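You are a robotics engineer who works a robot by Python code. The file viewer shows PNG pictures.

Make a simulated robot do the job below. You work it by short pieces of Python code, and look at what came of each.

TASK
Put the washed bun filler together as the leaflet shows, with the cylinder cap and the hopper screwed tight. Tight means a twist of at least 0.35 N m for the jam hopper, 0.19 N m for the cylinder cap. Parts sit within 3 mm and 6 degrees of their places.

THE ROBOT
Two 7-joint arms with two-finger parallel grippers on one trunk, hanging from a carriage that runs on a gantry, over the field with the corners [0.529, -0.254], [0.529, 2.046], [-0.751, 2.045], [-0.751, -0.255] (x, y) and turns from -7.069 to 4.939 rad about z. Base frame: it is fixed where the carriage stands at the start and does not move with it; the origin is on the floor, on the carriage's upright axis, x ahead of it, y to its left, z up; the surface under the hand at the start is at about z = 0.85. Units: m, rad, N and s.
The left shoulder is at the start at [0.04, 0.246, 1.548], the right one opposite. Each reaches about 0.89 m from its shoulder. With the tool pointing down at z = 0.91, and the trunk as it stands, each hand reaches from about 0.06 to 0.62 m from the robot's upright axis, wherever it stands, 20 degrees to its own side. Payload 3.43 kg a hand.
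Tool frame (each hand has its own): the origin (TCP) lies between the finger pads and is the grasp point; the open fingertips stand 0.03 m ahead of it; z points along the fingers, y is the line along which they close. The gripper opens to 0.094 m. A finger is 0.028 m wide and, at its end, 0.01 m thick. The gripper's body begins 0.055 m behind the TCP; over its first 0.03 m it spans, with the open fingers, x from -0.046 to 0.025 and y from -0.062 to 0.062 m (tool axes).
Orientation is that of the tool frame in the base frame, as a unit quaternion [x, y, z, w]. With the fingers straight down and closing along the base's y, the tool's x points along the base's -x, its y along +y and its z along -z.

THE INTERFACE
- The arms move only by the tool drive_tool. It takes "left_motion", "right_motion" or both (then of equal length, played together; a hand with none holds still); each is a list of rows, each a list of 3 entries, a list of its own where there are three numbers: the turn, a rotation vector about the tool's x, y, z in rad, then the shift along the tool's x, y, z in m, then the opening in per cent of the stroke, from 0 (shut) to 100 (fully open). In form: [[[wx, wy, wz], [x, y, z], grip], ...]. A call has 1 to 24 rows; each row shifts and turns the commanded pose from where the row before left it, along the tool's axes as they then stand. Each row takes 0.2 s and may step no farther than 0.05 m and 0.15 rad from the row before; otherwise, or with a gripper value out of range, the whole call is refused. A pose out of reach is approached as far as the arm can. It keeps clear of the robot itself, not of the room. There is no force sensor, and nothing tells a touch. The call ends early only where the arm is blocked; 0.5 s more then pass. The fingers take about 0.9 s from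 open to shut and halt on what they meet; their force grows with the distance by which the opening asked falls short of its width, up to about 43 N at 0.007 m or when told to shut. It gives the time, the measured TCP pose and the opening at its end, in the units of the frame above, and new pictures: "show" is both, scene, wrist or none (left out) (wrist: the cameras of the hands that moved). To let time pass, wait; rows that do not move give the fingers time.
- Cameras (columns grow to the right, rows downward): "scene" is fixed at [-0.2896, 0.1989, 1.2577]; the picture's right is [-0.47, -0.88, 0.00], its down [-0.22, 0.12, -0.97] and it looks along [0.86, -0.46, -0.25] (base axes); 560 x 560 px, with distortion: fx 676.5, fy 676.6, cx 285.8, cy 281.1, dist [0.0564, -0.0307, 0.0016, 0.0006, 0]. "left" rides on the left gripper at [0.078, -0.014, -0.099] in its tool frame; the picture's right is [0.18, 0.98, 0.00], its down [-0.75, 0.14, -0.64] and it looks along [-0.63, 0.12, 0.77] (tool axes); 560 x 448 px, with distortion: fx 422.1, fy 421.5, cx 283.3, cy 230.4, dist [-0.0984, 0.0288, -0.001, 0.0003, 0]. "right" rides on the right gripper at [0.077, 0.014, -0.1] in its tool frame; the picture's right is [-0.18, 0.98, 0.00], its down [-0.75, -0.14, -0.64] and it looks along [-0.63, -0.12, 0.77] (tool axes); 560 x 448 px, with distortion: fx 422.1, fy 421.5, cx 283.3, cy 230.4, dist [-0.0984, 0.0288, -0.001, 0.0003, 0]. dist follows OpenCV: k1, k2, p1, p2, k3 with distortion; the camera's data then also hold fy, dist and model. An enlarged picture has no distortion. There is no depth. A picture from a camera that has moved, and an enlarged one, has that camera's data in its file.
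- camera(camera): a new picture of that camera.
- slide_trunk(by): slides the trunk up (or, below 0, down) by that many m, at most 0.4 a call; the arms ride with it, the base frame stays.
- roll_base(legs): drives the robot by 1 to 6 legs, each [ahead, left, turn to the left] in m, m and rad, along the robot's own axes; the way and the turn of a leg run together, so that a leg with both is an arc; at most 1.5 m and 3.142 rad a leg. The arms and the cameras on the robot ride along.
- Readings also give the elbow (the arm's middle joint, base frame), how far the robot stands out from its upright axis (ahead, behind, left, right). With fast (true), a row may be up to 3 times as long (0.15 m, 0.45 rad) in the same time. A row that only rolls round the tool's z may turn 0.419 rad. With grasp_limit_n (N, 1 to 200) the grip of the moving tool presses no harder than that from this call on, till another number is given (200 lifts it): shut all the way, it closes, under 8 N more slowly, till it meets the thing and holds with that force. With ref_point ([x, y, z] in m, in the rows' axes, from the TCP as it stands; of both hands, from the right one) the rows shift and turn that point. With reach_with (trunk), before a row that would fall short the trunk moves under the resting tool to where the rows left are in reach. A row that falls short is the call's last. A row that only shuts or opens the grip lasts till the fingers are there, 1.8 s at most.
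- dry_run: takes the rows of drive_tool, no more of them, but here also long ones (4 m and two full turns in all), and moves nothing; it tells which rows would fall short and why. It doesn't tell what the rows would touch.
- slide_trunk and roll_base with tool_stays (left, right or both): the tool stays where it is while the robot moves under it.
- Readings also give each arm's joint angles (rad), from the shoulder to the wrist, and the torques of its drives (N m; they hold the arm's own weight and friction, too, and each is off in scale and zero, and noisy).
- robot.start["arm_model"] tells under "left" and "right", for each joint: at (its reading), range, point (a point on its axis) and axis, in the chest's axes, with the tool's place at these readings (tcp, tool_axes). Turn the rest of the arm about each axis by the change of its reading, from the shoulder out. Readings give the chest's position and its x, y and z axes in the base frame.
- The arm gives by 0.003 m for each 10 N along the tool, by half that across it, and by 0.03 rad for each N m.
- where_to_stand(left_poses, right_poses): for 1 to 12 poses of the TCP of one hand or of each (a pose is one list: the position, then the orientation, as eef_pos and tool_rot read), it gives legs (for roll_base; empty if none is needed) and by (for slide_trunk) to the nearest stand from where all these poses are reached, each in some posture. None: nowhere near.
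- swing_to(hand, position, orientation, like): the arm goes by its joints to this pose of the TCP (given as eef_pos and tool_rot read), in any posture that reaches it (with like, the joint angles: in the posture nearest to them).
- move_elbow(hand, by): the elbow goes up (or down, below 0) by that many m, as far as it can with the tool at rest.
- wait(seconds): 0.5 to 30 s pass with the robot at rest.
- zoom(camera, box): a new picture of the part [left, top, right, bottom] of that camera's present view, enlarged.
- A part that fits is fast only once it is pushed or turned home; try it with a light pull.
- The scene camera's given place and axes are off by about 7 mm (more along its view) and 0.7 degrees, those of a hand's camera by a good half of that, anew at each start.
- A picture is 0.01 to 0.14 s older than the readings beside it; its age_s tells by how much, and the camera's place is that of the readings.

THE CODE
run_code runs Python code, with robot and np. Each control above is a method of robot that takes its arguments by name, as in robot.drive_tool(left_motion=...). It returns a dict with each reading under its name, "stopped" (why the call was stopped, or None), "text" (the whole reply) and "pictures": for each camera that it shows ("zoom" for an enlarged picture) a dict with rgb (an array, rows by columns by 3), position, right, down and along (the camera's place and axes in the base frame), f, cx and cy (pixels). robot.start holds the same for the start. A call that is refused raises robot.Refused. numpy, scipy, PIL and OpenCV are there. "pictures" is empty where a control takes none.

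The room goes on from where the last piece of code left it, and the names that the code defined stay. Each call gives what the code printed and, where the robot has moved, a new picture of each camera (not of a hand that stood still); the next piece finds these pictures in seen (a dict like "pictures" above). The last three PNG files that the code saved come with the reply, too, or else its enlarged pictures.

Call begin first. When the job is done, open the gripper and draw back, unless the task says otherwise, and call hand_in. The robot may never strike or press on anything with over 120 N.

Request:
begin()

```text
The code runs in /workdir/runs/start0.
clock: 0.0
left_eef_pos: [0.5219, -0.0163, 1.1803]
left_tool_rot: [0.0, 1.0, 0.0, 0.0]
left_gripper_width: 0.0942
left_joint angles: [0.506, -0.208, -0.538, 1.389, 0.264, -1.937, 0.318]
left_joint torques: [11.85, -6.77, 0.91, 8.37, -0.02, -0.02, 0.06]
left_elbow: [0.2244, 0.1626, 1.2736]
right_eef_pos: [0.3234, -0.4252, 1.2651]
right_tool_rot: [-0.001, 1.0, 0.0, 0.0]
right_gripper_width: 0.0939
right_joint angles: [-0.344, 2.274, -0.192, 2.271, -0.707, 0.166, 2.403]
right_joint torques: [10.32, 12.35, 4.33, -2.44, -0.28, 0.01, 0.14]
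right_elbow: [0.1406, -0.5073, 1.7354]
trunk travel left (down, up): [-0.701, 0.08]
robot x, y, heading: [-0.0009, 0.0, -0.003]
stands out: [0.571, 0.094, 0.314, 0.591]
chest position: [0.0008, -0.0002, 1.547]
chest axes: [[1.0, 0.0, 0.0], [0.0, 1.0, 0.0], [0.0, 0.0, 1.0]]
at 0 s; pictures: scene, right, left
```

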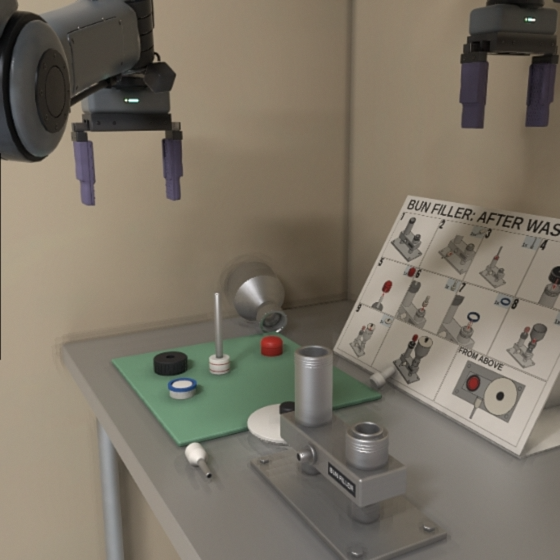

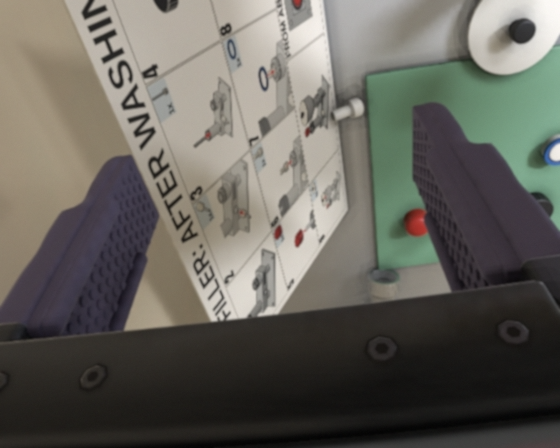

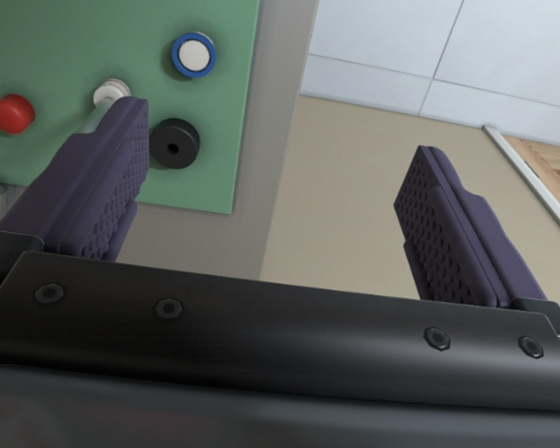

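```python
from PIL import Image
import cv2
print(robot.start.keys())
print(robot.start['arm_model'])
def save(p,name):
    Image.fromarray(p['rgb']).save(name)
r=robot.zoom(camera='scene',box=[330,190,560,460])
p=r['pictures']['zoom']; print({k:v for k,v in p.items() if k!='rgb'}, p['rgb'].shape)
save(p,'a.png')
r=robot.zoom(camera='scene',box=[100,240,400,540]); save(r['pictures']['zoom'],'b.png')
print(r['text'])
```

```text
dict_keys(['stopped', 'text', 'clock', 'left_eef_pos', 'left_tool_rot', 'left_gripper_width', 'left_joint angles', 'left_joint torques', 'left_elbow', 'right_eef_pos', 'right_tool_rot', 'right_gripper_width', 'right_joint angles', 'right_joint torques', 'right_elbow', 'trunk travel left (down, up)', 'robot x, y, heading', 'stands out', 'chest position', 'chest axes', 'pictures', 'arm_model'])
{'left': {'at': [0.50649, -0.20752, -0.53739, 1.38893, 0.26442, -1.93714, 0.318], 'range': [[-1.15192, 2.96706], [-0.40143, 2.56563], [-2.56563, 2.56563], [0.03491, 2.51327], [-1.46608, 1.46608], [-2.00713, 2.00713], [-3.00197, 3.00197]], 'point': [[0.04, 0.1732, 0.0], [0.04, 0.2462, 0.0], [0.0882, 0.2252, -0.087], [0.2227, 0.1607, -0.274], [0.4525, 0.0072, -0.2053], [0.5218, -0.0156, -0.1773], [0.5218, -0.0156, -0.2323]], 'axis': [[0.0, -1.0, 0.0], [0.8745, 0.0, 0.4851], [-0.4747, 0.206, 0.8557], [-0.5335, -0.8406, -0.0936], [-0.3402, 0.112, 0.9337], [-0.3126, -0.9499, 0.0], [0.0, 0.0, 1.0]], 'slides': [False, False, False, False, False, False, False], 'tcp': [0.5219, -0.0156, -0.3673], 'tool_axes': [[-1.0, -0.0001, 0.0], [-0.0001, 1.0, 0.0], [0.0, 0.0, -1.0]]}, 'right': {'at': [-0.34348, 2.27364, -0.19268, 2.26998, -0.70668, 0.16546, 2.40367], 'range': [[-1.15192, 2.96706], [-0.40143, 2.56563], [-2.56563, 2.56563], [0.03491, 2.51327], [-1.46608, 1.46608], [-2.00713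, 2.00713], [-3.00197, 3.00197]], 'point': [[0.04, -0.1732, 0.0], [0.04, -0.2462, 0.0], [0.0621, -0.3237, 0.0619], [0.1411, -0.5085, 0.1916], [0.3138, -0.4171, -0.0155], [0.3233, -0.4258, -0.0926], [0.3233, -0.4257, -0.1476]], 'axis': [[0.0, -1.0, 0.0], [-0.9416, 0.0, 0.3367], [0.2177, -0.763, 0.6087], [0.4325, 0.6345, 0.6406], [0.7297, -0.6636, 0.1646], [0.6728, 0.7399, 0.0002], [0.0, 0.0003, -1.0]], 'slides': [False, False, False, False, False, False, False], 'tcp': [0.3233, -0.4257, -0.2826], 'tool_axes': [[-1.0, 0.0, 0.0], [0.0, 1.0, 0.0003], [0.0, 0.0003, -1.0]]}}
{'position': array([-0.2896,  0.1989,  1.2577]), 'right': array([-0.4711, -0.8821,  0.    ]), 'down': array([-0.2162,  0.1155, -0.9695]), 'along': array([ 0.8552, -0.4567, -0.2451]), 'f': 1408.9, 'cx': -29.9, 'cy': 189.4, 'age_s': 0.046} (560, 560, 3)
1.87 times; it has an f, cx and cy of its own
at 0 s; pictures: a.png, b.png
```

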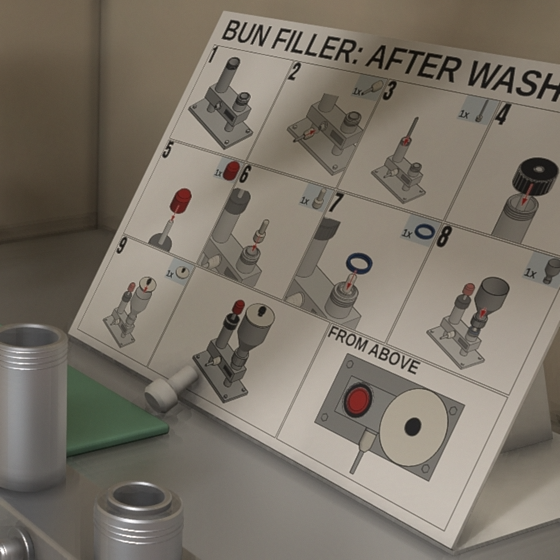

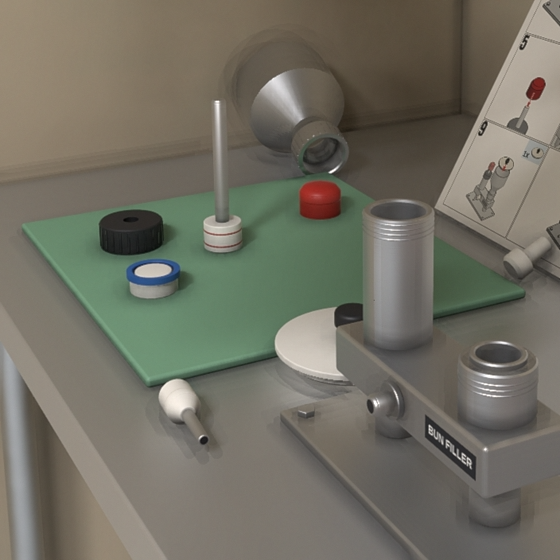

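```python
def zm(cam,box,name):
    r=robot.zoom(camera=cam,box=box); p=r['pictures']['zoom']; save(p,name); return p
zm('scene',[380,200,480,300],'a.png')
zm('scene',[460,205,560,305],'b.png')
zm('scene',[360,255,460,355],'c.png')
```

```text
at 0 s; pictures: a.png, b.png, c.png
```

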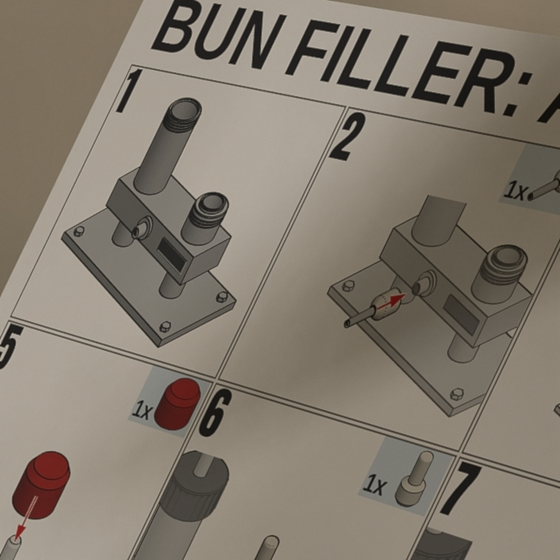

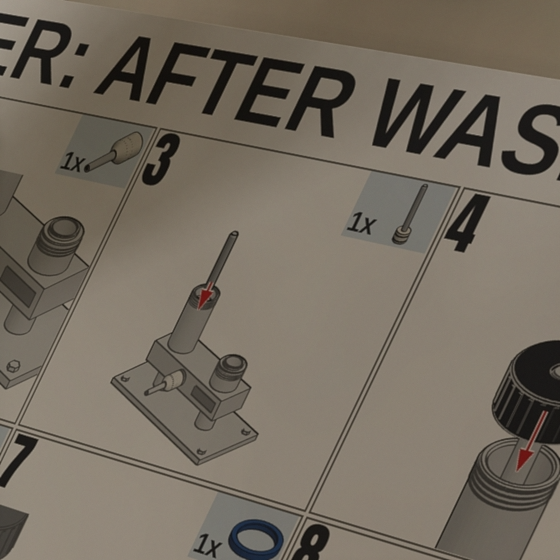

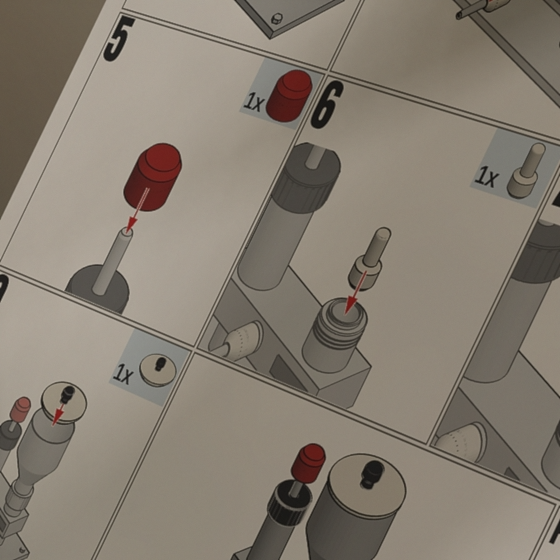

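```python
zm('scene',[440,275,560,395],'a.png')
zm('scene',[335,305,445,415],'b.png')
zm('scene',[440,340,540,440],'c.png')
```

```text
at 0 s; pictures: a.png, b.png, c.png
```

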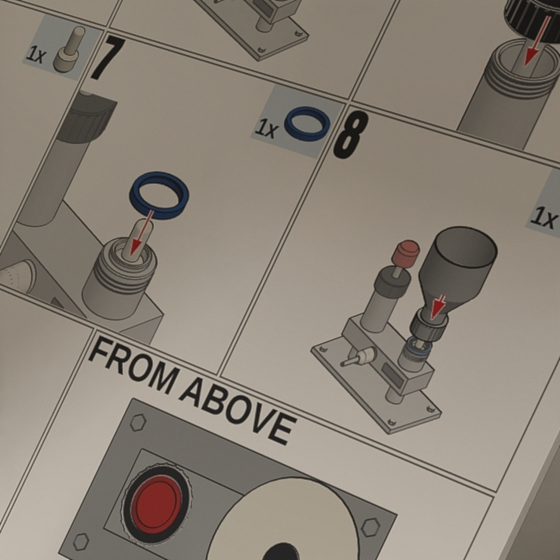

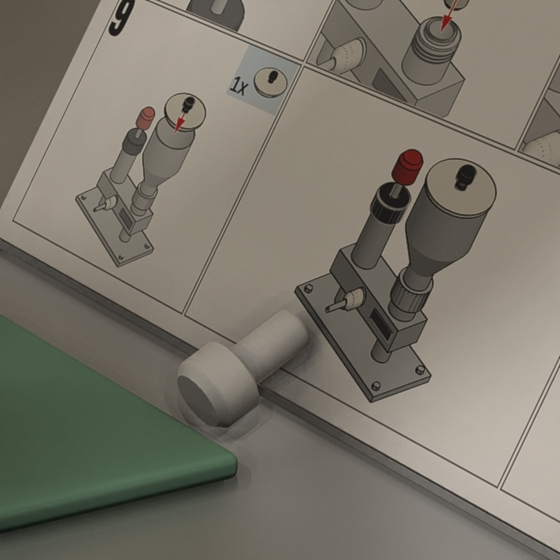

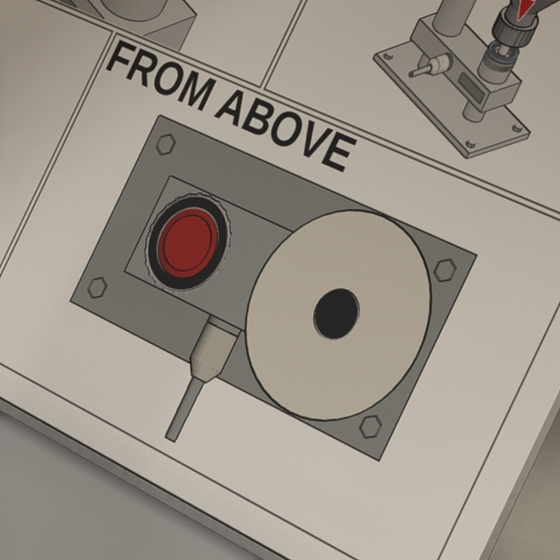

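```python
from scipy.spatial.transform import Rotation as Rot
np.set_printoptions(precision=4,suppress=True,linewidth=150)
for k,p in robot.start['pictures'].items(): print(k,{a:b for a,b in p.items() if a!='rgb'})
def KD(p):
    K=np.array([[p['f'],0,p['cx']],[0,p.get('fy',p['f']),p['cy']],[0,0,1.]])
    D=np.array(p.get('dist',[0,0,0,0,0]),float)
    return K,D
def camR(p):
    M=np.array([p['right'],p['down'],p['along']]).T
    U,S,V=np.linalg.svd(M); return U@V
def ray(p,u,v):
    K,D=KD(p)
    x=cv2.undistortPoints(np.array([[[u,v]]],float),K,D)[0,0]
    d=camR(p)@np.array([x[0],x[1],1.]); return np.array(p['position']),d/np.linalg.norm(d)
def bp(p,u,v,z):
    o,d=ray(p,u,v); return o+d*(z-o[2])/d[2]
def proj(p,X):
    K,D=KD(p); X=np.atleast_2d(np.array(X,float))
    Xc=(X-np.array(p['position']))@camR(p)
    uv,_=cv2.projectPoints(Xc,np.zeros(3),np.zeros(3),K,D); return uv[:,0,:]
def tri(obs):
    A=np.zeros((3,3));b=np.zeros(3);rs=[]
    for p,u,v in obs:
        o,d=ray(p,u,v); M=np.eye(3)-np.outer(d,d);A+=M;b+=M@o;rs.append((o,M))
    X=np.linalg.solve(A,b); return X,np.array([np.linalg.norm(M@(X-o)) for o,M in rs])
S0=robot.start['pictures']['scene'];L0=robot.start['pictures']['left'];R0=robot.start['pictures']['right']
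for n,(u,v) in dict(matFL=(112,359),matNL=(181,445),matNR=(381,397),cap=(170,370),ring=(183,395),piston=(219,369),knob=(271,351),valve=(378,385),nozzle=(197,460),lid=(285,430),plateA=(250,460),plateB=(447,535),hopper=(270,335),tablecorner=(60,343),wallcorner=(352,300),leafL=(334,352),leafR=(522,457)).items():
    print(n,bp(S0,u,v,0.85))
print(tri([(S0,170,355),(L0,173,148)]),tri([(S0,183,384),(L0,194,55)]))
zm('scene',[215,245,315,345],'a.png')
zm('scene',[265,335,445,515],'b.png')
zm('scene',[140,285,240,405],'c.png')
```

```text
scene {'position': array([-0.2896,  0.1989,  1.2577]), 'right': array([-0.4711, -0.8821,  0.    ]), 'down': array([-0.2162,  0.1155, -0.9695]), 'along': array([ 0.8552, -0.4567, -0.2451]), 'f': 676.5, 'cx': 285.8, 'cy': 281.1, 'fy': 676.6, 'dist': array([ 0.0564, -0.0307,  0.0016,  0.0006,  0.    ]), 'model': 'radial', 'age_s': 0.046}
right {'position': array([ 0.2457, -0.4114,  1.3664]), 'right': array([0.185 , 0.9827, 0.0011]), 'down': array([ 0.7529, -0.1425,  0.6425]), 'along': array([ 0.6315, -0.1181, -0.7663]), 'f': 422.1, 'cx': 283.3, 'cy': 230.4, 'fy': 421.5, 'dist': array([-0.0984,  0.0288, -0.001 ,  0.0003,  0.    ]), 'model': 'radial', 'age_s': 0.021}
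left {'position': array([ 0.4439, -0.0306,  1.2783]), 'right': array([-0.1846,  0.9828, -0.0009]), 'down': array([0.7528, 0.142 , 0.6427]), 'along': array([ 0.6318,  0.1179, -0.7661]), 'f': 422.1, 'cx': 283.3, 'cy': 230.4, 'fy': 421.5, 'dist': array([-0.0984,  0.0288, -0.001 ,  0.0003,  0.    ]), 'model': 'radial', 'age_s': 0.036}
matFL [ 0.7991 -0.0504  0.85  ]
matNL [ 0.4563 -0.0506  0.85  ]
matNR [ 0.4574 -0.3579  0.85  ]
cap [ 0.7046 -0.12    0.85  ]
ring [ 0.6007 -0.1048  0.85  ]
piston [ 0.671  -0.1912  0.85  ]
knob [ 0.7064 -0.3037  0.85  ]
valve [ 0.4959 -0.3802  0.85  ]
nozzle [ 0.4116 -0.0548  0.85  ]
lid [ 0.4305 -0.1844  0.85  ]
plateA [ 0.3814 -0.1107  0.85  ]
plateB [ 0.1582 -0.2203  0.85  ]
hopper [ 0.7844 -0.3412  0.85  ]
tablecorner [0.9245 0.011  0.85  ]
wallcorner [ 0.9135 -0.6096  0.85  ]
leafL [ 0.6505 -0.398   0.85  ]
leafR [ 0.2358 -0.4047  0.85  ]
(array([ 0.6761, -0.1082,  0.8868]), array([0.0034, 0.0034])) (array([ 0.5788, -0.0939,  0.8772]), array([0.0038, 0.0038]))
at 0 s; pictures: a.png, b.png, c.png
```

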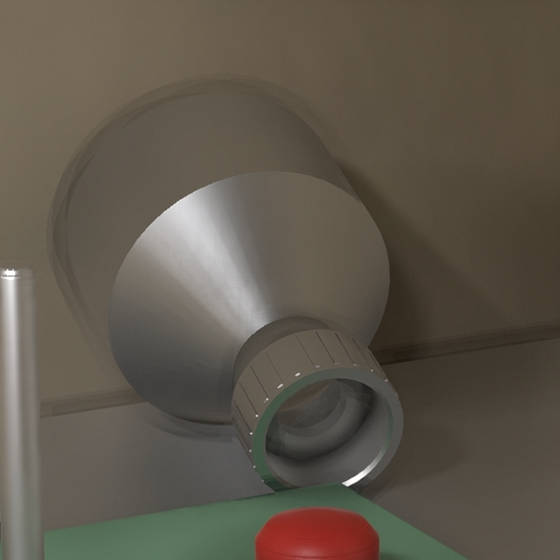

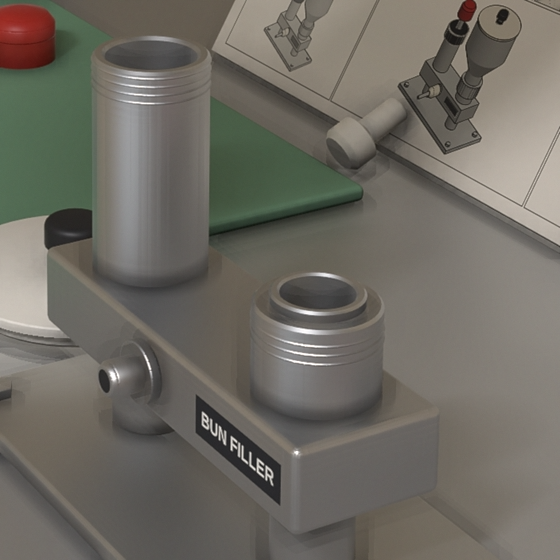

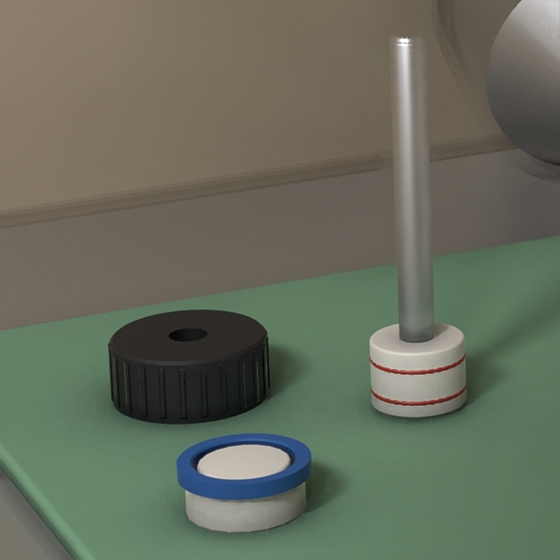

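```python
LAST=[robot.start]
def brief(r):
    LAST[0]=r
    print('t',r['clock'],'stopped',r['stopped'])
    for h in('left','right'):
        print(h,np.array(r[h+'_eef_pos']),np.array(r[h+'_tool_rot']),'w',r[h+'_gripper_width'],'q',np.array(r[h+'_joint angles']),'elb',np.array(r[h+'_elbow']))
    print('base',r['robot x, y, heading'],'out',r['stands out'],'chest',r['chest position'])
r=robot.roll_base(legs=[[0.15,0.25,0],[0,0,-np.pi/2],[0,0.2,0]])
print(r['text']); brief(r)
```

```text
clock: 7.1
left_eef_pos: [0.34, -0.2702, 1.1807]
left_tool_rot: [0.698, 0.716, 0.0, 0.0]
left_gripper_width: 0.0942
left_joint angles: [0.506, -0.208, -0.538, 1.389, 0.264, -1.937, 0.318]
left_joint torques: [11.92, -6.72, 0.78, 8.14, -0.02, -0.12, 0.05]
left_elbow: [0.5103, 0.0326, 1.275]
right_eef_pos: [-0.0755, -0.0818, 1.2661]
right_tool_rot: [0.698, 0.716, 0.0, -0.001]
right_gripper_width: 0.0939
right_joint angles: [-0.344, 2.274, -0.192, 2.271, -0.707, 0.166, 2.403]
right_joint torques: [10.51, 11.61, 4.18, -2.71, -0.23, 0.01, 0.14]
right_elbow: [-0.1619, 0.0987, 1.7367]
trunk travel left (down, up): [-0.701, 0.08]
robot x, y, heading: [0.3454, 0.2508, -1.548]
stands out: [0.57, 0.094, 0.314, 0.591]
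chest position: [0.3436, 0.2502, 1.5478]
chest axes: [[0.0238, -0.9997, 0.0], [0.9997, 0.0238, 0.0002], [-0.0002, 0.0, 1.0]]
t 7.1 stopped None
left [ 0.34   -0.2702  1.1807] [0.698 0.716 0.    0.   ] w 0.0942 q [ 0.506 -0.208 -0.538  1.389  0.264 -1.937  0.318] elb [0.5103 0.0326 1.275 ]
right [-0.0755 -0.0818  1.2661] [ 0.698  0.716  0.    -0.001] w 0.0939 q [-0.344  2.274 -0.192  2.271 -0.707  0.166  2.403] elb [-0.1619  0.0987  1.7367]
base [0.3454, 0.2508, -1.548] out [0.57, 0.094, 0.314, 0.591] chest [0.3436, 0.2502, 1.5478]
at 7 s; pictures: scene, right, left
```

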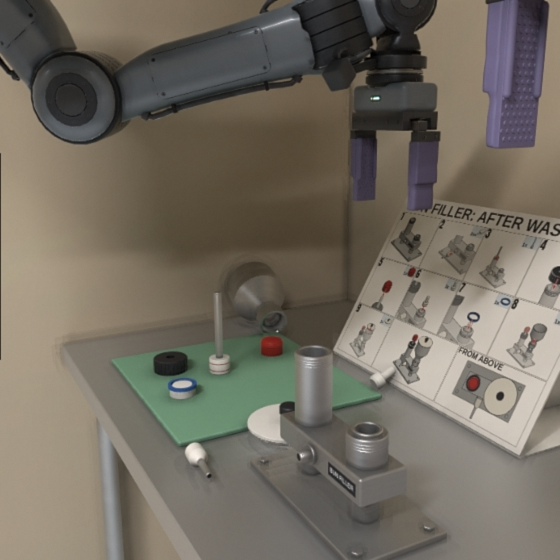

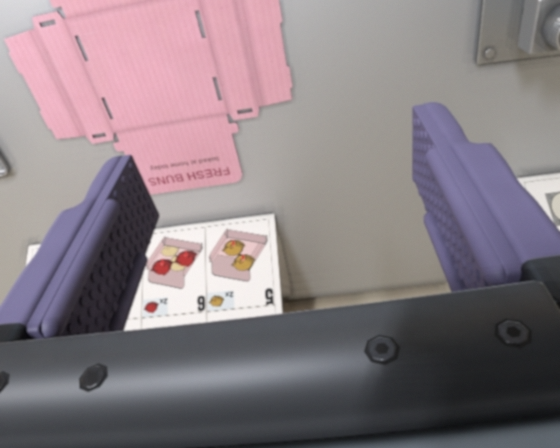

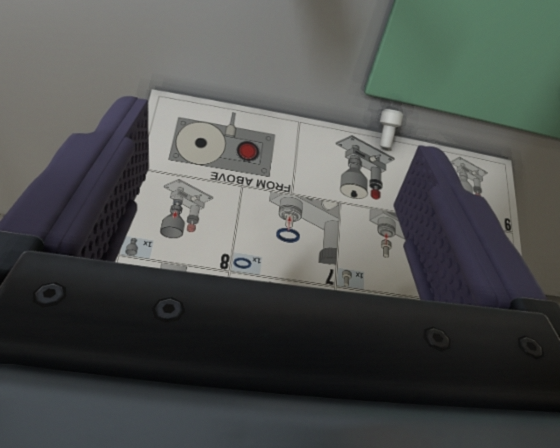

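```python
def Rm(q): return Rot.from_quat(q).as_matrix()
def meas(h,r=None):
    r=r or LAST[0]; return np.array(r[h+'_eef_pos']),Rm(r[h+'_tool_rot'])
def Rz(d): return Rot.from_euler('z',d,degrees=True).as_matrix()
def Rx(d): return Rot.from_euler('x',d,degrees=True).as_matrix()
def Ry(d): return Rot.from_euler('y',d,degrees=True).as_matrix()
def Rd(yaw,pitch=0):
    # yaw: heading of tool x (camera side); pitch>0: fingers swing away from the camera side (camera goes... lower)
    return Rz(yaw)@np.diag([1.,-1,-1])@Ry(-pitch)
CMD={h:list(meas(h))+[100.] for h in('left','right')}
def resync(h):
    CMD[h][0],CMD[h][1]=meas(h)
def plan(h,wps,step=0.03,astep=0.12,start=None):
    p,R,g=start or CMD[h]; rows=[];poses=[]
    for w in wps:
        P=np.array(w[0],float) if w[0] is not None else p
        Q=w[1] if len(w)>1 and w[1] is not None else R
        G=w[2] if len(w)>2 and w[2] is not None else g
        rv=Rot.from_matrix(R.T@Q).as_rotvec()
        n=max(1,int(np.ceil(max(np.linalg.norm(P-p)/step,np.linalg.norm(rv)/astep)-1e-9)))
        p0,R0_=p.copy(),R.copy()
        for i in range(1,n+1):
            pn=p0+(P-p0)*i/n; Rn=R0_@Rot.from_rotvec(rv*i/n).as_matrix()
            rows.append([list(map(float,rv/n)),list(map(float,R.T@(pn-p))),float(G)])
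            p,R=pn,Rn; poses.append([p,R,G])
        g=G
    return rows,poses
def err(h,r=None):
    p,R=meas(h,r); return (p-CMD[h][0])*1000, np.degrees(Rot.from_matrix(R@CMD[h][1].T).as_rotvec())
def go(h,*wps,step=0.03,astep=0.12,quiet=False,**kw):
    rows,poses=plan(h,wps,step,astep)
    for i in range(0,len(rows),24):
        r=robot.drive_tool(**{h+'_motion':rows[i:i+24]},**kw); LAST[0]=r
        CMD[h]=list(poses[min(i+24,len(rows))-1])
        e,a=err(h)
        if r['stopped'] or np.linalg.norm(e)>15:
            print('!!!',r['stopped'],e,a); print(r['text']); raise RuntimeError('stopped')
    if not quiet: st(h)
    return r
def st(h):
    r=LAST[0]; e,a=err(h)
    print(f"t{r['clock']} {h} cmd",CMD[h][0],'err mm',np.round(e,1),'deg',np.round(a,2),'w',r[h+'_gripper_width'],'q',np.round(r[h+'_joint angles'],2),'elb',np.round(r[h+'_elbow'],2))
def dry(h,*wps):
    rows,poses=plan(h,wps,1,1.5)
    r=robot.dry_run(**{h+'_motion':rows}); print(r['text']); return r
PICS={}
def pic(cam,name=None,box=None,fn=None):
    if box is None: p=robot.camera(camera=cam)['pictures'][cam]
    else: p=robot.zoom(camera=cam,box=[int(round(b)) for b in box])['pictures']['zoom']
    p=dict(p); p['cam']=cam
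    if cam!='scene': p['cmd']=[CMD[cam][0].copy(),CMD[cam][1].copy()]; p['meas']=meas(cam)
    if name: PICS[name]=p
    if fn: save(p,fn)
    return p
print(Rd(90),Rd(90,30),CMD['left'][1])
dry('left',([0.29,-0.10,1.18],Rd(90)))
r=go('left',([0.29,-0.10,1.18],Rd(90)))
print(r['text'])
pic('left','L1');
```

```text
[[ 0.  1.  0.]
 [ 1. -0.  0.]
 [ 0.  0. -1.]] [[ 0.     1.    -0.   ]
 [ 0.866 -0.    -0.5  ]
 [-0.5    0.    -0.866]] [[-0.0255  0.9997  0.    ]
 [ 0.9997  0.0255  0.    ]
 [ 0.      0.     -1.    ]]
left hand would fall short: row 1 (row 1: the arm would meet the robot's body; short by 0.105 m and 0.017 rad; another posture of the arm reaches the last pose; with reach_with the robot looks for a place from which the rows are in reach)
!!! None [  28.7 -101.5    0.4] [-0.081  -0.081   0.9725]
clock: 8.2
left_eef_pos: [0.3187, -0.2015, 1.1804]
left_tool_rot: [0.701, 0.713, 0.0, 0.001]
left_gripper_width: 0.0942
left_joint angles: [0.365, -0.173, -0.649, 1.611, 0.206, -2.011, 0.468]
left_joint torques: [10.29, -8.18, 1.28, 7.81, 0.03, -0.17, 0.09]
left_elbow: [0.5163, 0.0766, 1.2481]
left hand out of reach, approached as far as the arm can: row 3 (row 3: the arm would meet the robot's body; short by 0.014 m and 0.0 rad)
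right_eef_pos: [-0.075, -0.082, 1.2662]
right_tool_rot: [0.698, 0.716, 0.0, -0.001]
right_gripper_width: 0.0939
right_joint angles: [-0.342, 2.274, -0.192, 2.271, -0.707, 0.166, 2.403]
right_joint torques: [10.69, 12.58, 4.21, -2.29, -0.3, -0.01, 0.13]
right_elbow: [-0.1619, 0.0987, 1.7367]
left joints allow a turn about the tool's z of: [0.0, -2.618]
trunk travel left (down, up): [-0.701, 0.08]
robot x, y, heading: [0.3459, 0.2508, -1.548]
stands out: [0.504, 0.094, 0.312, 0.591]
chest position: [0.344, 0.2501, 1.5476]
chest axes: [[0.0238, -0.9997, 0.0001], [0.9997, 0.0238, 0.0], [0.0, 0.0001, 1.0]]
Traceback (most recent call last):
  File "code6", line 58, in <module>
    r=go('left',([0.29,-0.10,1.18],Rd(90)))
  File "code6", line 38, in go
    print('!!!',r['stopped'],e,a); print(r['text']); raise RuntimeError('stopped')
                                                     ^^^^^^^^^^^^^^^^^^^^^^^^^^^^^
RuntimeError: stopped
at 8 s; pictures: scene, left
```

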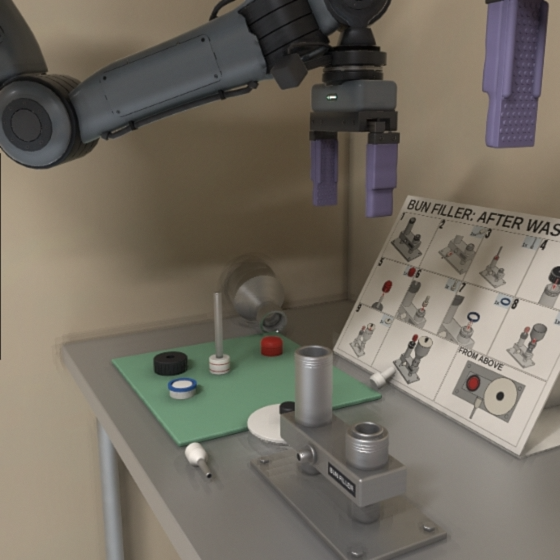

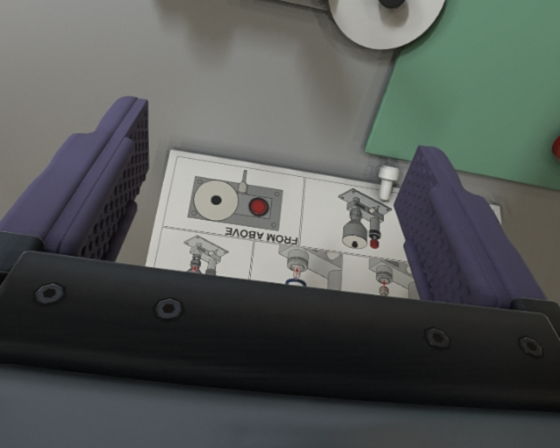

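```python
from scipy.optimize import least_squares
resync('left')
AM=robot.start['arm_model']
def fkc(h,q):
    m=AM[h]; R=np.eye(3); t=np.zeros(3); pts=[]
    for i in range(7):
        a=np.array(m['axis'][i]);a=a/np.linalg.norm(a);p=np.array(m['point'][i])
        pts.append(R@p+t)
        Ri=Rot.from_rotvec(a*(q[i]-m['at'][i])).as_matrix()
        t=R@(p-Ri@p)+t; R=R@Ri
    return R@np.array(m['tcp'])+t, R@np.array(m['tool_axes']).T, np.array(pts)
def chest(r=None):
    r=r or LAST[0]; return np.array(r['chest position']),np.array(r['chest axes']).T
def fk(h,q,ch=None):
    c,C=ch or chest(); p,R,pts=fkc(h,q); return c+C@p,C@R,c+pts@C.T
for h in('left','right'):
    p,R,pts=fk(h,LAST[0][h+'_joint angles']); print(p,meas(h)[0],pts[3],np.abs(R-meas(h)[1]).max())
def ik(h,P,Q,q0,ch=None,w=0.02):
    rg=np.array(AM[h]['range']); mid=rg.mean(1); half=(rg[:,1]-rg[:,0])/2
    def f(q,w):
        p,R,_=fk(h,q,ch)
        return np.r_[(p-P)*10,Rot.from_matrix(R@Q.T).as_rotvec()*2,w*((q-mid)/half)**3]
    s=least_squares(f,np.clip(q0,rg[:,0]+1e-3,rg[:,1]-1e-3),bounds=(rg[:,0],rg[:,1]),args=(w,),max_nfev=60)
    return s.x,np.linalg.norm(s.fun[:6]),np.min(np.minimum(s.x-rg[:,0],rg[:,1]-s.x))
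def iks(h,P,Q,ch=None,n=10):
    rg=np.array(AM[h]['range']); rng=np.random.default_rng(0); out=[]
    for i in range(n):
        q,e,m=ik(h,np.array(P),Q,rng.uniform(rg[:,0],rg[:,1])*0.8,ch)
        if e<0.01 and not any(np.abs(q-o[0]).max()<0.3 for o in out): out.append((q,m,fk(h,q,ch)[2][3]))
    for o in out: print(h,np.round(P,2),np.round(o[0],2),'margin %.2f'%o[1],'elb',np.round(o[2],2))
    if not out: print(h,P,'none')
    return out
import time;t0=time.time()
for P in ([0.29,-0.1,1.18],[0.3,-0.2,1.05],[0.67,-0.18,0.9]):
    iks('left',P,Rd(90),n=6)
iks('right',[0.29,-0.1,1.18],Rd(90),n=6)
print(time.time()-t0)
```

```text
[ 0.319  -0.2028  1.1813] [ 0.3187 -0.2015  1.1804] [0.5175 0.0729 1.2478] 0.0019755787696178265
[-0.0734 -0.0834  1.2656] [-0.075  -0.082   1.2662] [-0.1609  0.0972  1.7395] 0.0022722844440336747
left [0.29, -0.1, 1.18] none
left [ 0.3  -0.2   1.05] [ 1.13 -0.06 -1.68  1.05 -1.27 -0.34  2.63] margin 0.19 elb [ 0.55 -0.09  1.4 ]
left [ 0.3  -0.2   1.05] [ 0.29 -0.2  -0.62  1.31  0.08 -1.66  0.55] margin 0.20 elb [0.51 0.1  1.24]
left [ 0.67 -0.18  0.9 ] [ 0.89 -0.4   1.72  1.08  0.9  -0.35 -2.2 ] margin 0.00 elb [ 0.49 -0.04  1.34]
left [ 0.67 -0.18  0.9 ] [ 0.33  0.49 -0.51  1.05 -0.99 -0.86  1.23] margin 0.48 elb [0.74 0.09 1.27]
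left [ 0.67 -0.18  0.9 ] [ 0.22  0.36 -0.21  1.08 -0.89 -1.06  0.94] margin 0.57 elb [0.71 0.12 1.24]
right [0.29, -0.1, 1.18] none
7.993480920791626
at 8 s; pictures: none, as the robot has not moved
```

```python
AX={h:np.array([np.array(a)/np.linalg.norm(a) for a in AM[h]['axis']]) for h in AM}
PT={h:np.array(AM[h]['point']) for h in AM}; AT={h:np.array(AM[h]['at']) for h in AM}; RG={h:np.array(AM[h]['range']) for h in AM}
def skew(a): return np.array([[0,-a[2],a[1]],[a[2],0,-a[0]],[-a[1],a[0],0]])
SK={h:[skew(a) for a in AX[h]] for h in AM}; SK2={h:[k@k for k in SK[h]] for h in AM}
TA={h:np.array(AM[h]['tool_axes']).T for h in AM}; TC={h:np.array(AM[h]['tcp']) for h in AM}
I3=np.eye(3)
def fkj(h,q):
    R=I3;t=np.zeros(3);pts=np.zeros((7,3));ax=np.zeros((7,3));d=q-AT[h];s=np.sin(d);c=1-np.cos(d)
    for i in range(7):
        p=PT[h][i];pts[i]=R@p+t;ax[i]=R@AX[h][i]
        R=R@(I3+s[i]*SK[h][i]+c[i]*SK2[h][i]); t=pts[i]-R@p
    P=R@TC[h]+t
    return P,R@TA[h],pts,np.vstack([np.cross(ax,P-pts).T,ax.T])
def rlog(M): return cv2.Rodrigues(np.ascontiguousarray(M))[0][:,0]
def ikf(h,P,Q,q,ch=None,it=40,k=0.15):
    c,C=ch or chest(); Pc=C.T@(np.array(P)-c); Qc=C.T@Q; rg=RG[h]; q=np.array(q,float)
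    for i in range(it):
        p,R,pts,J=fkj(h,q); e=np.r_[Pc-p,0.3*rlog(Qc@R.T)]; J=J.copy(); J[3:]*=0.3
        Ji=J.T@np.linalg.inv(J@J.T+1e-4*np.eye(6))
        g=np.exp(-(q-rg[:,0])/0.25)-np.exp(-(rg[:,1]-q)/0.25)
        dq=Ji@e+(k if i<it-6 else 0)*(g-Ji@(J@g))*4
        m=np.abs(dq).max()
        if m>0.4: dq*=0.4/m
        q=np.clip(q+dq,rg[:,0],rg[:,1])
    p,R,pts,J=fkj(h,q); e=np.r_[Pc-p,0.3*rlog(Qc@R.T)]
    return q,np.linalg.norm(e),np.min(np.minimum(q-rg[:,0],rg[:,1]-q)),c+pts@C.T
def mkch(x,y,hd,z): return np.array([x,y,z]),Rz(hd)
def iks(h,P,Q,ch=None,n=14,pr=True):
    rg=RG[h]; rng=np.random.default_rng(0); out=[]
    for i in range(n):
        q,e,m,pts=ikf(h,P,Q,rng.uniform(rg[:,0],rg[:,1])*0.85,ch)
        if e<0.002 and not any(np.abs(q-o[0]).max()<0.4 for o in out): out.append((q,m,pts[3]))
    out.sort(key=lambda o:-o[1])
    if pr:
        for o in out: print(h,np.round(P,2),np.round(o[0],2),'margin %.2f'%o[1],'elb',np.round(o[2],2))
        if not out: print(h,P,'none')
    return out
t0=time.time()
for ch in (mkch(0.345,0.25,-90,1.547),mkch(0.25,0.25,-90,1.6),mkch(0.25,0.25,-90,1.35)):
    print(ch[0])
    for P in ([0.29,-0.1,1.18],[0.3,-0.2,1.05],[0.3,-0.2,1.18],[0.67,-0.18,0.9],[0.4,-0.05,0.88]):
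        iks('left',P,Rd(90),ch)
print(time.time()-t0)
```

```text
[0.345 0.25  1.547]
left [ 0.29 -0.1   1.18] [ 1.84 -0.14 -2.17  1.81 -0.89  0.12 -2.8 ] margin 0.20 elb [ 0.52 -0.11  1.62]
left [ 0.3  -0.2   1.05] [ 0.36 -0.26 -0.76  1.18  1.01 -1.65 -0.22] margin 0.15 elb [0.48 0.08 1.25]
left [ 0.3  -0.2   1.18] [ 1.91 -0.19 -2.38  1.55 -0.7   0.35 -2.95] margin 0.05 elb [ 0.5  -0.11  1.64]
left [ 0.3  -0.2   1.18] [ 0.39 -0.17 -0.7   1.59  0.29 -2.01  0.44] margin 0.00 elb [0.51 0.06 1.25]
left [ 0.67 -0.18  0.9 ] [ 0.99  0.66 -1.95  1.16 -0.73 -0.15  2.1 ] margin 0.62 elb [ 0.77 -0.02  1.38]
left [ 0.67 -0.18  0.9 ] [ 0.72  0.69 -1.4   1.11 -0.9  -0.37  1.8 ] margin 0.57 elb [0.78 0.02 1.34]
left [ 0.67 -0.18  0.9 ] [ 0.07  0.1   0.16  1.23 -0.32 -1.3   0.15] margin 0.50 elb [0.63 0.16 1.21]
left [ 0.67 -0.18  0.9 ] [ 0.27  0.47 -0.4   1.08 -0.98 -0.91  1.18] margin 0.48 elb [0.74 0.1  1.26]
left [ 0.67 -0.18  0.9 ] [ 0.45  0.61 -0.84  1.08 -0.99 -0.65  1.5 ] margin 0.47 elb [0.77 0.07 1.29]
left [ 0.67 -0.18  0.9 ] [ 0.12 -0.08  0.26  1.22  0.4  -1.29 -0.64] margin 0.32 elb [0.57 0.14 1.21]
left [ 0.67 -0.18  0.9 ] [ 1.06 -0.33  2.09  1.15  0.76 -0.19 -2.44] margin 0.07 elb [ 0.51 -0.07  1.37]
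left [ 0.4  -0.05  0.88] [ 0.13  0.24 -0.86  1.34 -0.68 -1.16  1.49] margin 0.64 elb [0.65 0.15 1.22]
left [ 0.4  -0.05  0.88] [-0.14  0.02 -0.6   1.4   0.19 -1.26  0.41] margin 0.42 elb [0.58 0.23 1.21]
[0.25 0.25 1.6 ]
left [ 0.29 -0.1   1.18] [ 1.76  0.06 -2.32  1.94 -0.81 -0.06 -2.94] margin 0.07 elb [ 0.49 -0.13  1.64]
left [ 0.29 -0.1   1.18] [ 0.03  0.06 -0.67  1.98  0.18 -1.97  0.5 ] margin 0.04 elb [0.5  0.17 1.26]
left [ 0.3  -0.2   1.05] [ 1.05  0.21 -1.7   1.2  -1.16 -0.38  2.51] margin 0.31 elb [ 0.53 -0.08  1.43]
left [ 0.3  -0.2   1.05] [ 0.21 -0.16 -0.53  1.29  0.83 -1.54 -0.28] margin 0.24 elb [0.43 0.11 1.28]
left [ 0.3  -0.2   1.18] [ 0.24 -0.03 -0.55  1.69  0.28 -1.93  0.28] margin 0.08 elb [0.47 0.1  1.28]
left [ 0.67 -0.18  0.9 ] [ 0.79  0.6  -1.75  0.69 -0.68  0.03  1.74] margin 0.66 elb [0.66 0.   1.39]
left [ 0.67 -0.18  0.9 ] [ 0.4   0.5  -0.47  0.63 -0.79 -0.64  0.86] margin 0.60 elb [0.64 0.06 1.33]
left [ 0.67 -0.18  0.9 ] [ 0.79 -0.02  1.72  0.61  0.82 -0.31 -2.1 ] margin 0.38 elb [ 0.52 -0.03  1.36]
left [ 0.67 -0.18  0.9 ] [ 0.5  -0.06  0.94  0.69  0.68 -0.84 -1.4 ] margin 0.34 elb [0.5  0.03 1.31]
left [ 0.67 -0.18  0.9 ] [ 1.01  0.52 -2.45  0.8  -0.35  0.24  2.28] margin 0.11 elb [ 0.65 -0.03  1.42]
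left [ 0.4  -0.05  0.88] [ 0.6   0.44 -1.67  1.21 -0.69 -0.59  2.11] margin 0.78 elb [0.61 0.03 1.33]
left [ 0.4  -0.05  0.88] [-0.12  0.17 -0.46  1.28 -0.21 -1.09  0.67] margin 0.57 elb [0.54 0.22 1.26]
[0.25 0.25 1.35]
left [ 0.29 -0.1   1.18] [ 2.38  0.23 -2.08  2.17 -0.89  0.49 -2.8 ] margin 0.20 elb [ 0.55 -0.03  1.58]
left [ 0.3  -0.2   1.05] [ 2.13  0.05 -2.42  1.84 -0.66  0.36 -3.  ] margin 0.00 elb [ 0.49 -0.09  1.51]
left [ 0.3  -0.2   1.18] [ 2.44  0.09 -2.38  1.89 -0.66  0.63 -2.98] margin 0.02 elb [ 0.5  -0.03  1.59]
left [ 0.67 -0.18  0.9 ] [ 1.29  1.12 -1.78  1.63 -1.11 -0.15  2.06] margin 0.35 elb [0.79 0.04 1.3 ]
left [ 0.67 -0.18  0.9 ] [ 0.09  0.11  0.31  1.73  0.28 -1.86 -0.59] margin 0.14 elb [0.54 0.15 1.02]
left [ 0.67 -0.18  0.9 ] [ 0.16 -0.02  0.55  1.73 -0.34 -1.87 -0.21] margin 0.14 elb [0.51 0.13 1.02]
left [ 0.67 -0.18  0.9 ] [ 1.74  0.99 -2.46  1.68 -0.82  0.02  2.23] margin 0.10 elb [0.77 0.01 1.36]
left [ 0.67 -0.18  0.9 ] [ 1.44 -0.3   1.99  1.63  1.12 -0.15 -2.9 ] margin 0.10 elb [ 0.42 -0.12  1.29]
left [ 0.4  -0.05  0.88] [-0.3   0.15 -0.38  2.13  0.1  -1.8   0.31] margin 0.21 elb [0.54 0.28 1.02]
left [ 0.4  -0.05  0.88] [ 1.19  0.64 -1.87  2.06 -1.24 -0.51  2.96] margin 0.05 elb [ 0.67 -0.06  1.23]
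3.7922158241271973
at 8 s; pictures: none, as the robot has not moved
```

```python
def base_to(x,y,hd=None,**kw):
    b=LAST[0]['robot x, y, heading']; d=Rz(-np.degrees(b[2]))@np.array([x-b[0],y-b[1],0])
    legs=[[float(d[0]),float(d[1]),0.]]
    if hd is not None and abs(np.radians(hd)-b[2])>0.03: legs.append([0,0,float(np.radians(hd)-b[2])])
    r=robot.roll_base(legs=legs,**kw); LAST[0]=r
    for h in CMD: resync(h)
    brief(r); return r
def trunk(by,**kw):
    r=robot.slide_trunk(by=by,**kw); LAST[0]=r
    for h in CMD: resync(h)
    brief(r); return r
def go(h,*wps,step=0.03,astep=0.12,quiet=False,check=True,**kw):
    rows,poses=plan(h,wps,step,astep)
    for i in range(0,len(rows),24):
        if check:
            d=robot.dry_run(**{h+'_motion':rows[i:i+24]},**({'ref_point':kw['ref_point']} if 'ref_point' in kw else {}))
            if 'short' in d['text'] and 'would fall short' in d['text']:
                print(d['text']); raise RuntimeError('dry run fails')
        r=robot.drive_tool(**{h+'_motion':rows[i:i+24]},**kw); LAST[0]=r
        CMD[h]=list(poses[min(i+24,len(rows))-1])
        e,a=err(h)
        if r['stopped'] or np.linalg.norm(e)>15 or 'out of reach' in r['text']:
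            print('!!!',r['stopped'],e,a); print(r['text']); raise RuntimeError('stopped')
    if not quiet: st(h)
    return r
trunk(0.06)
base_to(0.25,0.38)
dry('left',([0.27,-0.10,1.14],Rd(90)))
go('left',([0.27,-0.10,1.14],Rd(90)))
pic('left','L1');
```

```text
t 9.5 stopped None
left [ 0.319  -0.2004  1.2385] [0.701 0.713 0.001 0.   ] w 0.0942 q [ 0.365 -0.173 -0.649  1.614  0.206 -2.016  0.468] elb [0.5181 0.0738 1.3056]
right [-0.0749 -0.0829  1.3255] [ 0.698  0.716  0.    -0.001] w 0.0939 q [-0.335  2.276 -0.195  2.272 -0.71   0.171  2.403] elb [-0.16    0.102   1.7955]
base [0.3459, 0.2509, -1.548] out [0.504, 0.094, 0.312, 0.591] chest [0.343, 0.2528, 1.606]
t 11.1 stopped None
left [ 0.2226 -0.0693  1.2407] [0.701 0.713 0.    0.001] w 0.0942 q [ 0.367 -0.173 -0.649  1.616  0.206 -2.018  0.468] elb [0.4219 0.2074 1.3047]
right [-0.1696  0.0498  1.3251] [ 0.698  0.716  0.    -0.001] w 0.0939 q [-0.333  2.276 -0.195  2.272 -0.71   0.171  2.403] elb [-0.2585  0.2331  1.7974]
base [0.2464, 0.3845, -1.547] out [0.504, 0.094, 0.312, 0.591] chest [0.2483, 0.383, 1.604]
every row is in reach
t12.3 left cmd [ 0.27 -0.1   1.14] err mm [ 0.   0.  -0.8] deg [ 0.08  0.08 -0.24] w 0.0942 q [ 0.31 -0.14 -0.51  1.41  0.17 -1.75  0.33] elb [0.43 0.22 1.3 ]
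at 12 s; pictures: scene, right, left
```

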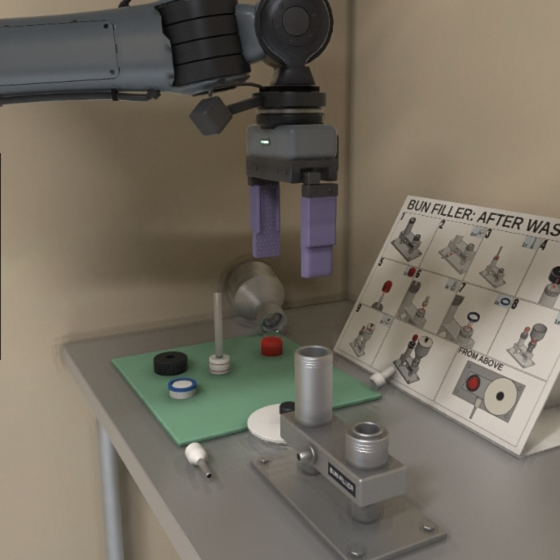

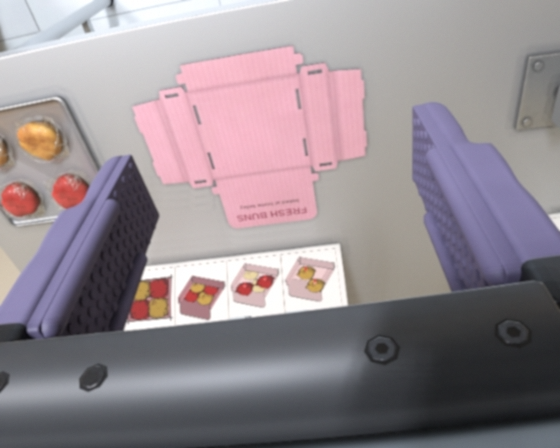

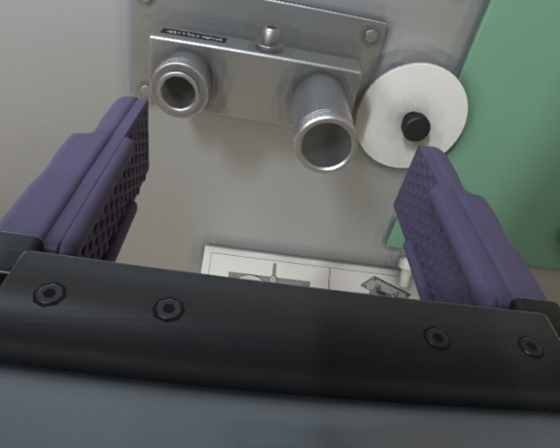

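```python
# nominal hand-eye from the given data
def handeye(p,h,r):
    P,R=meas(h,r); return R.T@(np.array(p['position'])-P), R.T@camR(p)
HE={'left':handeye(L0,'left',robot.start),'right':handeye(R0,'right',robot.start)}
print(HE)
for n in['L1']:
    p=PICS[n];P,R=p['meas'];print(R.T@(p['position']-P),R.T@camR(p))
def lookpose(h,T,R,d,v=135):
    t,C=HE[h]; dr=C@np.array([0,(v-230.4)/421.5,1]); dr/=np.linalg.norm(dr)
    return np.array(T)-d*R@dr-R@t, R
P,R=lookpose('left',[0.42,-0.47,0.97],Rd(80,25),0.5); print(P)
go('left',(P,R))
pic('left','L2',fn='a.png');
pic('left','L2z',[130,0,430,300],'b.png');
```

```text
{'left': (array([ 0.078 , -0.0143, -0.098 ]), array([[ 0.1846, -0.7528, -0.6318],
       [ 0.9828,  0.142 ,  0.1179],
       [ 0.0009, -0.6427,  0.7661]])), 'right': (array([ 0.0777,  0.014 , -0.1013]), array([[-0.187 , -0.7526, -0.6313],
       [ 0.9824, -0.144 , -0.1193],
       [-0.0011, -0.6425,  0.7663]]))}
[ 0.0778 -0.0142 -0.0985] [[ 0.1838 -0.7544 -0.6302]
 [ 0.983   0.1406  0.1183]
 [-0.0007 -0.6412  0.7674]]
[ 0.4414 -0.1898  1.2219]
t14.3 left cmd [ 0.4414 -0.1898  1.2219] err mm [-0.8  0.6 -0.5] deg [ 0.08 -0.05  0.04] w 0.0942 q [ 0.25 -0.07 -0.07  1.7  -0.04 -1.53 -0.09] elb [0.47 0.23 1.28]
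at 14 s; pictures: scene, left, a.png, b.png
```

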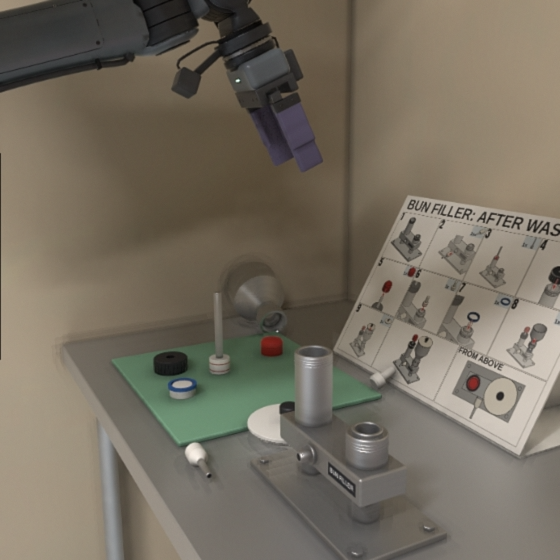

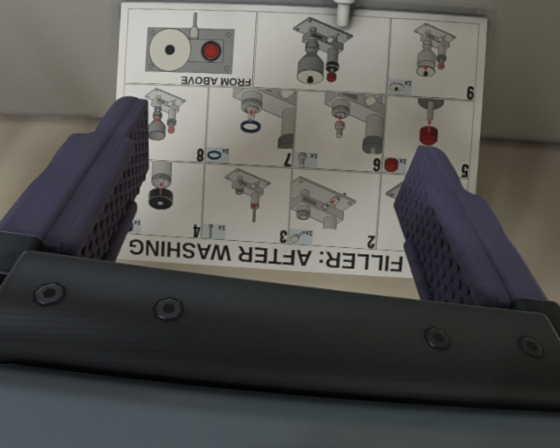

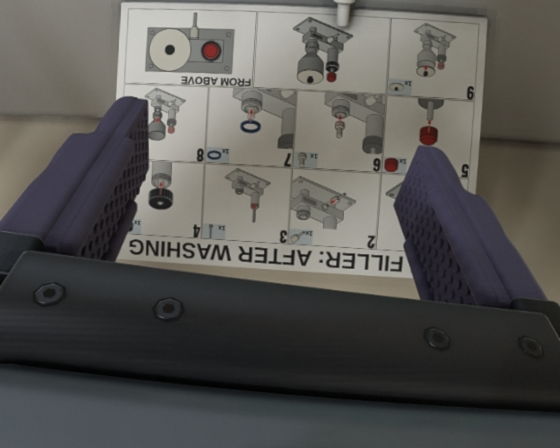

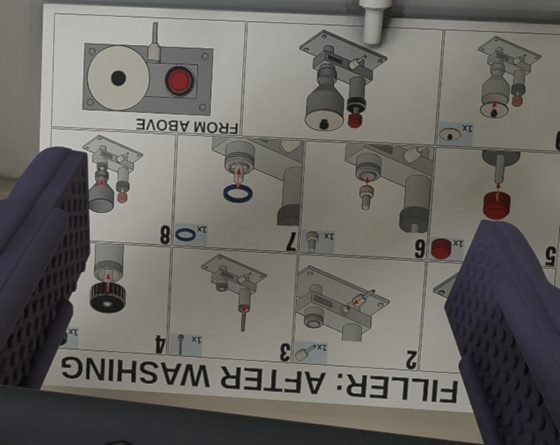

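```python
CAL={'left':[],'right':[]}
def Rt(yaw,pitch,roll=0): return Rd(yaw,pitch)@Rx(roll)
T=[0.42,-0.46,0.96]
views=[(Rt(80,25),0.45),(Rt(110,25),0.45),(Rt(55,25),0.45),(Rt(80,5),0.42),(Rt(80,40),0.45),(Rt(60,20,-25),0.45),(Rt(105,20,25),0.45),(Rt(80,20),0.34),(Rt(45,10,-30),0.4),(Rt(125,10,35),0.4),(Rt(80,20),0.56)]
for R,d in views:
    P,R=lookpose('left',T,R,d); print(P)
    if P[2]<1.11 or P[1]<-0.34 or P[0]>0.7: print('skip'); continue
    try: go('left',(P,R))
    except RuntimeError as e:
        if 'dry' in str(e): continue
        raise
    CAL['left'].append(pic('left',None,[110,0,450,280]))
def mosaic(ims,n,fn,s=1.0):
    ims=[cv2.resize(i,None,fx=s,fy=s,interpolation=cv2.INTER_AREA) for i in ims]
    H=max(i.shape[0] for i in ims);W=max(i.shape[1] for i in ims)
    M=np.zeros((H*((len(ims)+n-1)//n),W*n,3),np.uint8)
    for k,i in enumerate(ims): M[H*(k//n):H*(k//n)+i.shape[0],W*(k%n):W*(k%n)+i.shape[1]]=i
    Image.fromarray(M).save(fn)
mosaic([p['rgb'] for p in CAL['left']],4,'a.png',0.5)
```

```text
[ 0.4388 -0.2191  1.1812]
t15.2 left cmd [ 0.4388 -0.2191  1.1812] err mm [-1.4  0.6 -0.3] deg [ 0.24 -0.07  0.04] w 0.0942 q [ 0.31 -0.07 -0.06  1.51 -0.03 -1.4  -0.09] elb [0.47 0.22 1.29]
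[ 0.3158 -0.242   1.1812]
t16.7 left cmd [ 0.3158 -0.242   1.1812] err mm [ 0.3 -0.9  0.2] deg [ 0.13 -0.15  0.32] w 0.0942 q [ 0.57 -0.08 -0.66  1.17  0.5  -1.41  0.47] elb [0.45 0.15 1.34]
[ 0.5388 -0.2496  1.1812]
t18.8 left cmd [ 0.5388 -0.2496  1.1812] err mm [-2.9  1.6 -0.3] deg [-0.18  0.29 -0.11] w 0.0942 q [ 0.53 -0.11  0.48  1.26 -0.52 -1.46 -0.52] elb [0.48 0.16 1.33]
[ 0.4228 -0.3238  1.2247]
t20.3 left cmd [ 0.4228 -0.3238  1.2247] err mm [-2.6  0.6  0.4] deg [0.14 0.21 0.09] w 0.0942 q [ 0.98 -0.11 -0.06  0.59 -0.03 -1.49 -0.04] elb [0.46 0.05 1.45]
[ 0.4473 -0.1708  1.1114]
t22.6 left cmd [ 0.4473 -0.1708  1.1114] err mm [-3.  -0.3  0. ] deg [ 0.14 -0.03 -0.01] w 0.0942 q [ 0.02 -0.05 -0.03  1.6  -0.12 -0.94 -0.07] elb [0.48 0.31 1.27]
[ 0.3947 -0.2061  1.1654]
t24.1 left cmd [ 0.3947 -0.2061  1.1654] err mm [-0.9 -1.3 -2.2] deg [-0.1   0.02 -0.05] w 0.0942 q [ 0.43  0.18 -0.73  1.45  0.39 -1.39 -0.16] elb [0.54 0.19 1.31]
[ 0.4675 -0.2257  1.184 ]
t27.4 left cmd [ 0.4675 -0.2257  1.184 ] err mm [-0.3 -0.4 -0.4] deg [-0.17 -0.09 -0.1 ] w 0.0942 q [ 0.45 -0.06  0.35  1.32 -1.08 -1.27  0.93] elb [0.49 0.18 1.31]
[ 0.4304 -0.3193  1.1263]
t28.9 left cmd [ 0.4304 -0.3193  1.1263] err mm [ 0.8  0.3 -1.7] deg [ 0.26 -0.24 -0.1 ] w 0.0942 q [ 0.84  0.05 -0.34  0.6  -0.5  -0.98  0.51] elb [0.51 0.08 1.4 ]
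[ 0.4144 -0.2599  1.1526]
t30.5 left cmd [ 0.4144 -0.2599  1.1526] err mm [ 0.7  0.2 -0.2] deg [ 0.17  0.02 -0.13] w 0.0942 q [ 0.71  0.25 -0.81  1.16 -0.54 -1.25  0.44] elb [0.56 0.12 1.36]
[ 0.4484 -0.2704  1.161 ]
t33.8 left cmd [ 0.4484 -0.2704  1.161 ] err mm [-1.7 -0.8 -1.7] deg [0.06 0.31 0.03] w 0.0942 q [ 0.52 -0.13  0.4   1.13 -0.7  -1.17  0.89] elb [0.47 0.16 1.33]
[ 0.4401 -0.1586  1.2763]
t38.4 left cmd [ 0.4401 -0.1586  1.2763] err mm [ 0.7  0.  -0.4] deg [ 0.14  0.05 -0.39] w 0.0942 q [ 1.41  0.71 -1.58  1.74 -1.22 -0.39  2.33] elb [0.7  0.08 1.56]
at 38 s; pictures: scene, left, a.png
```

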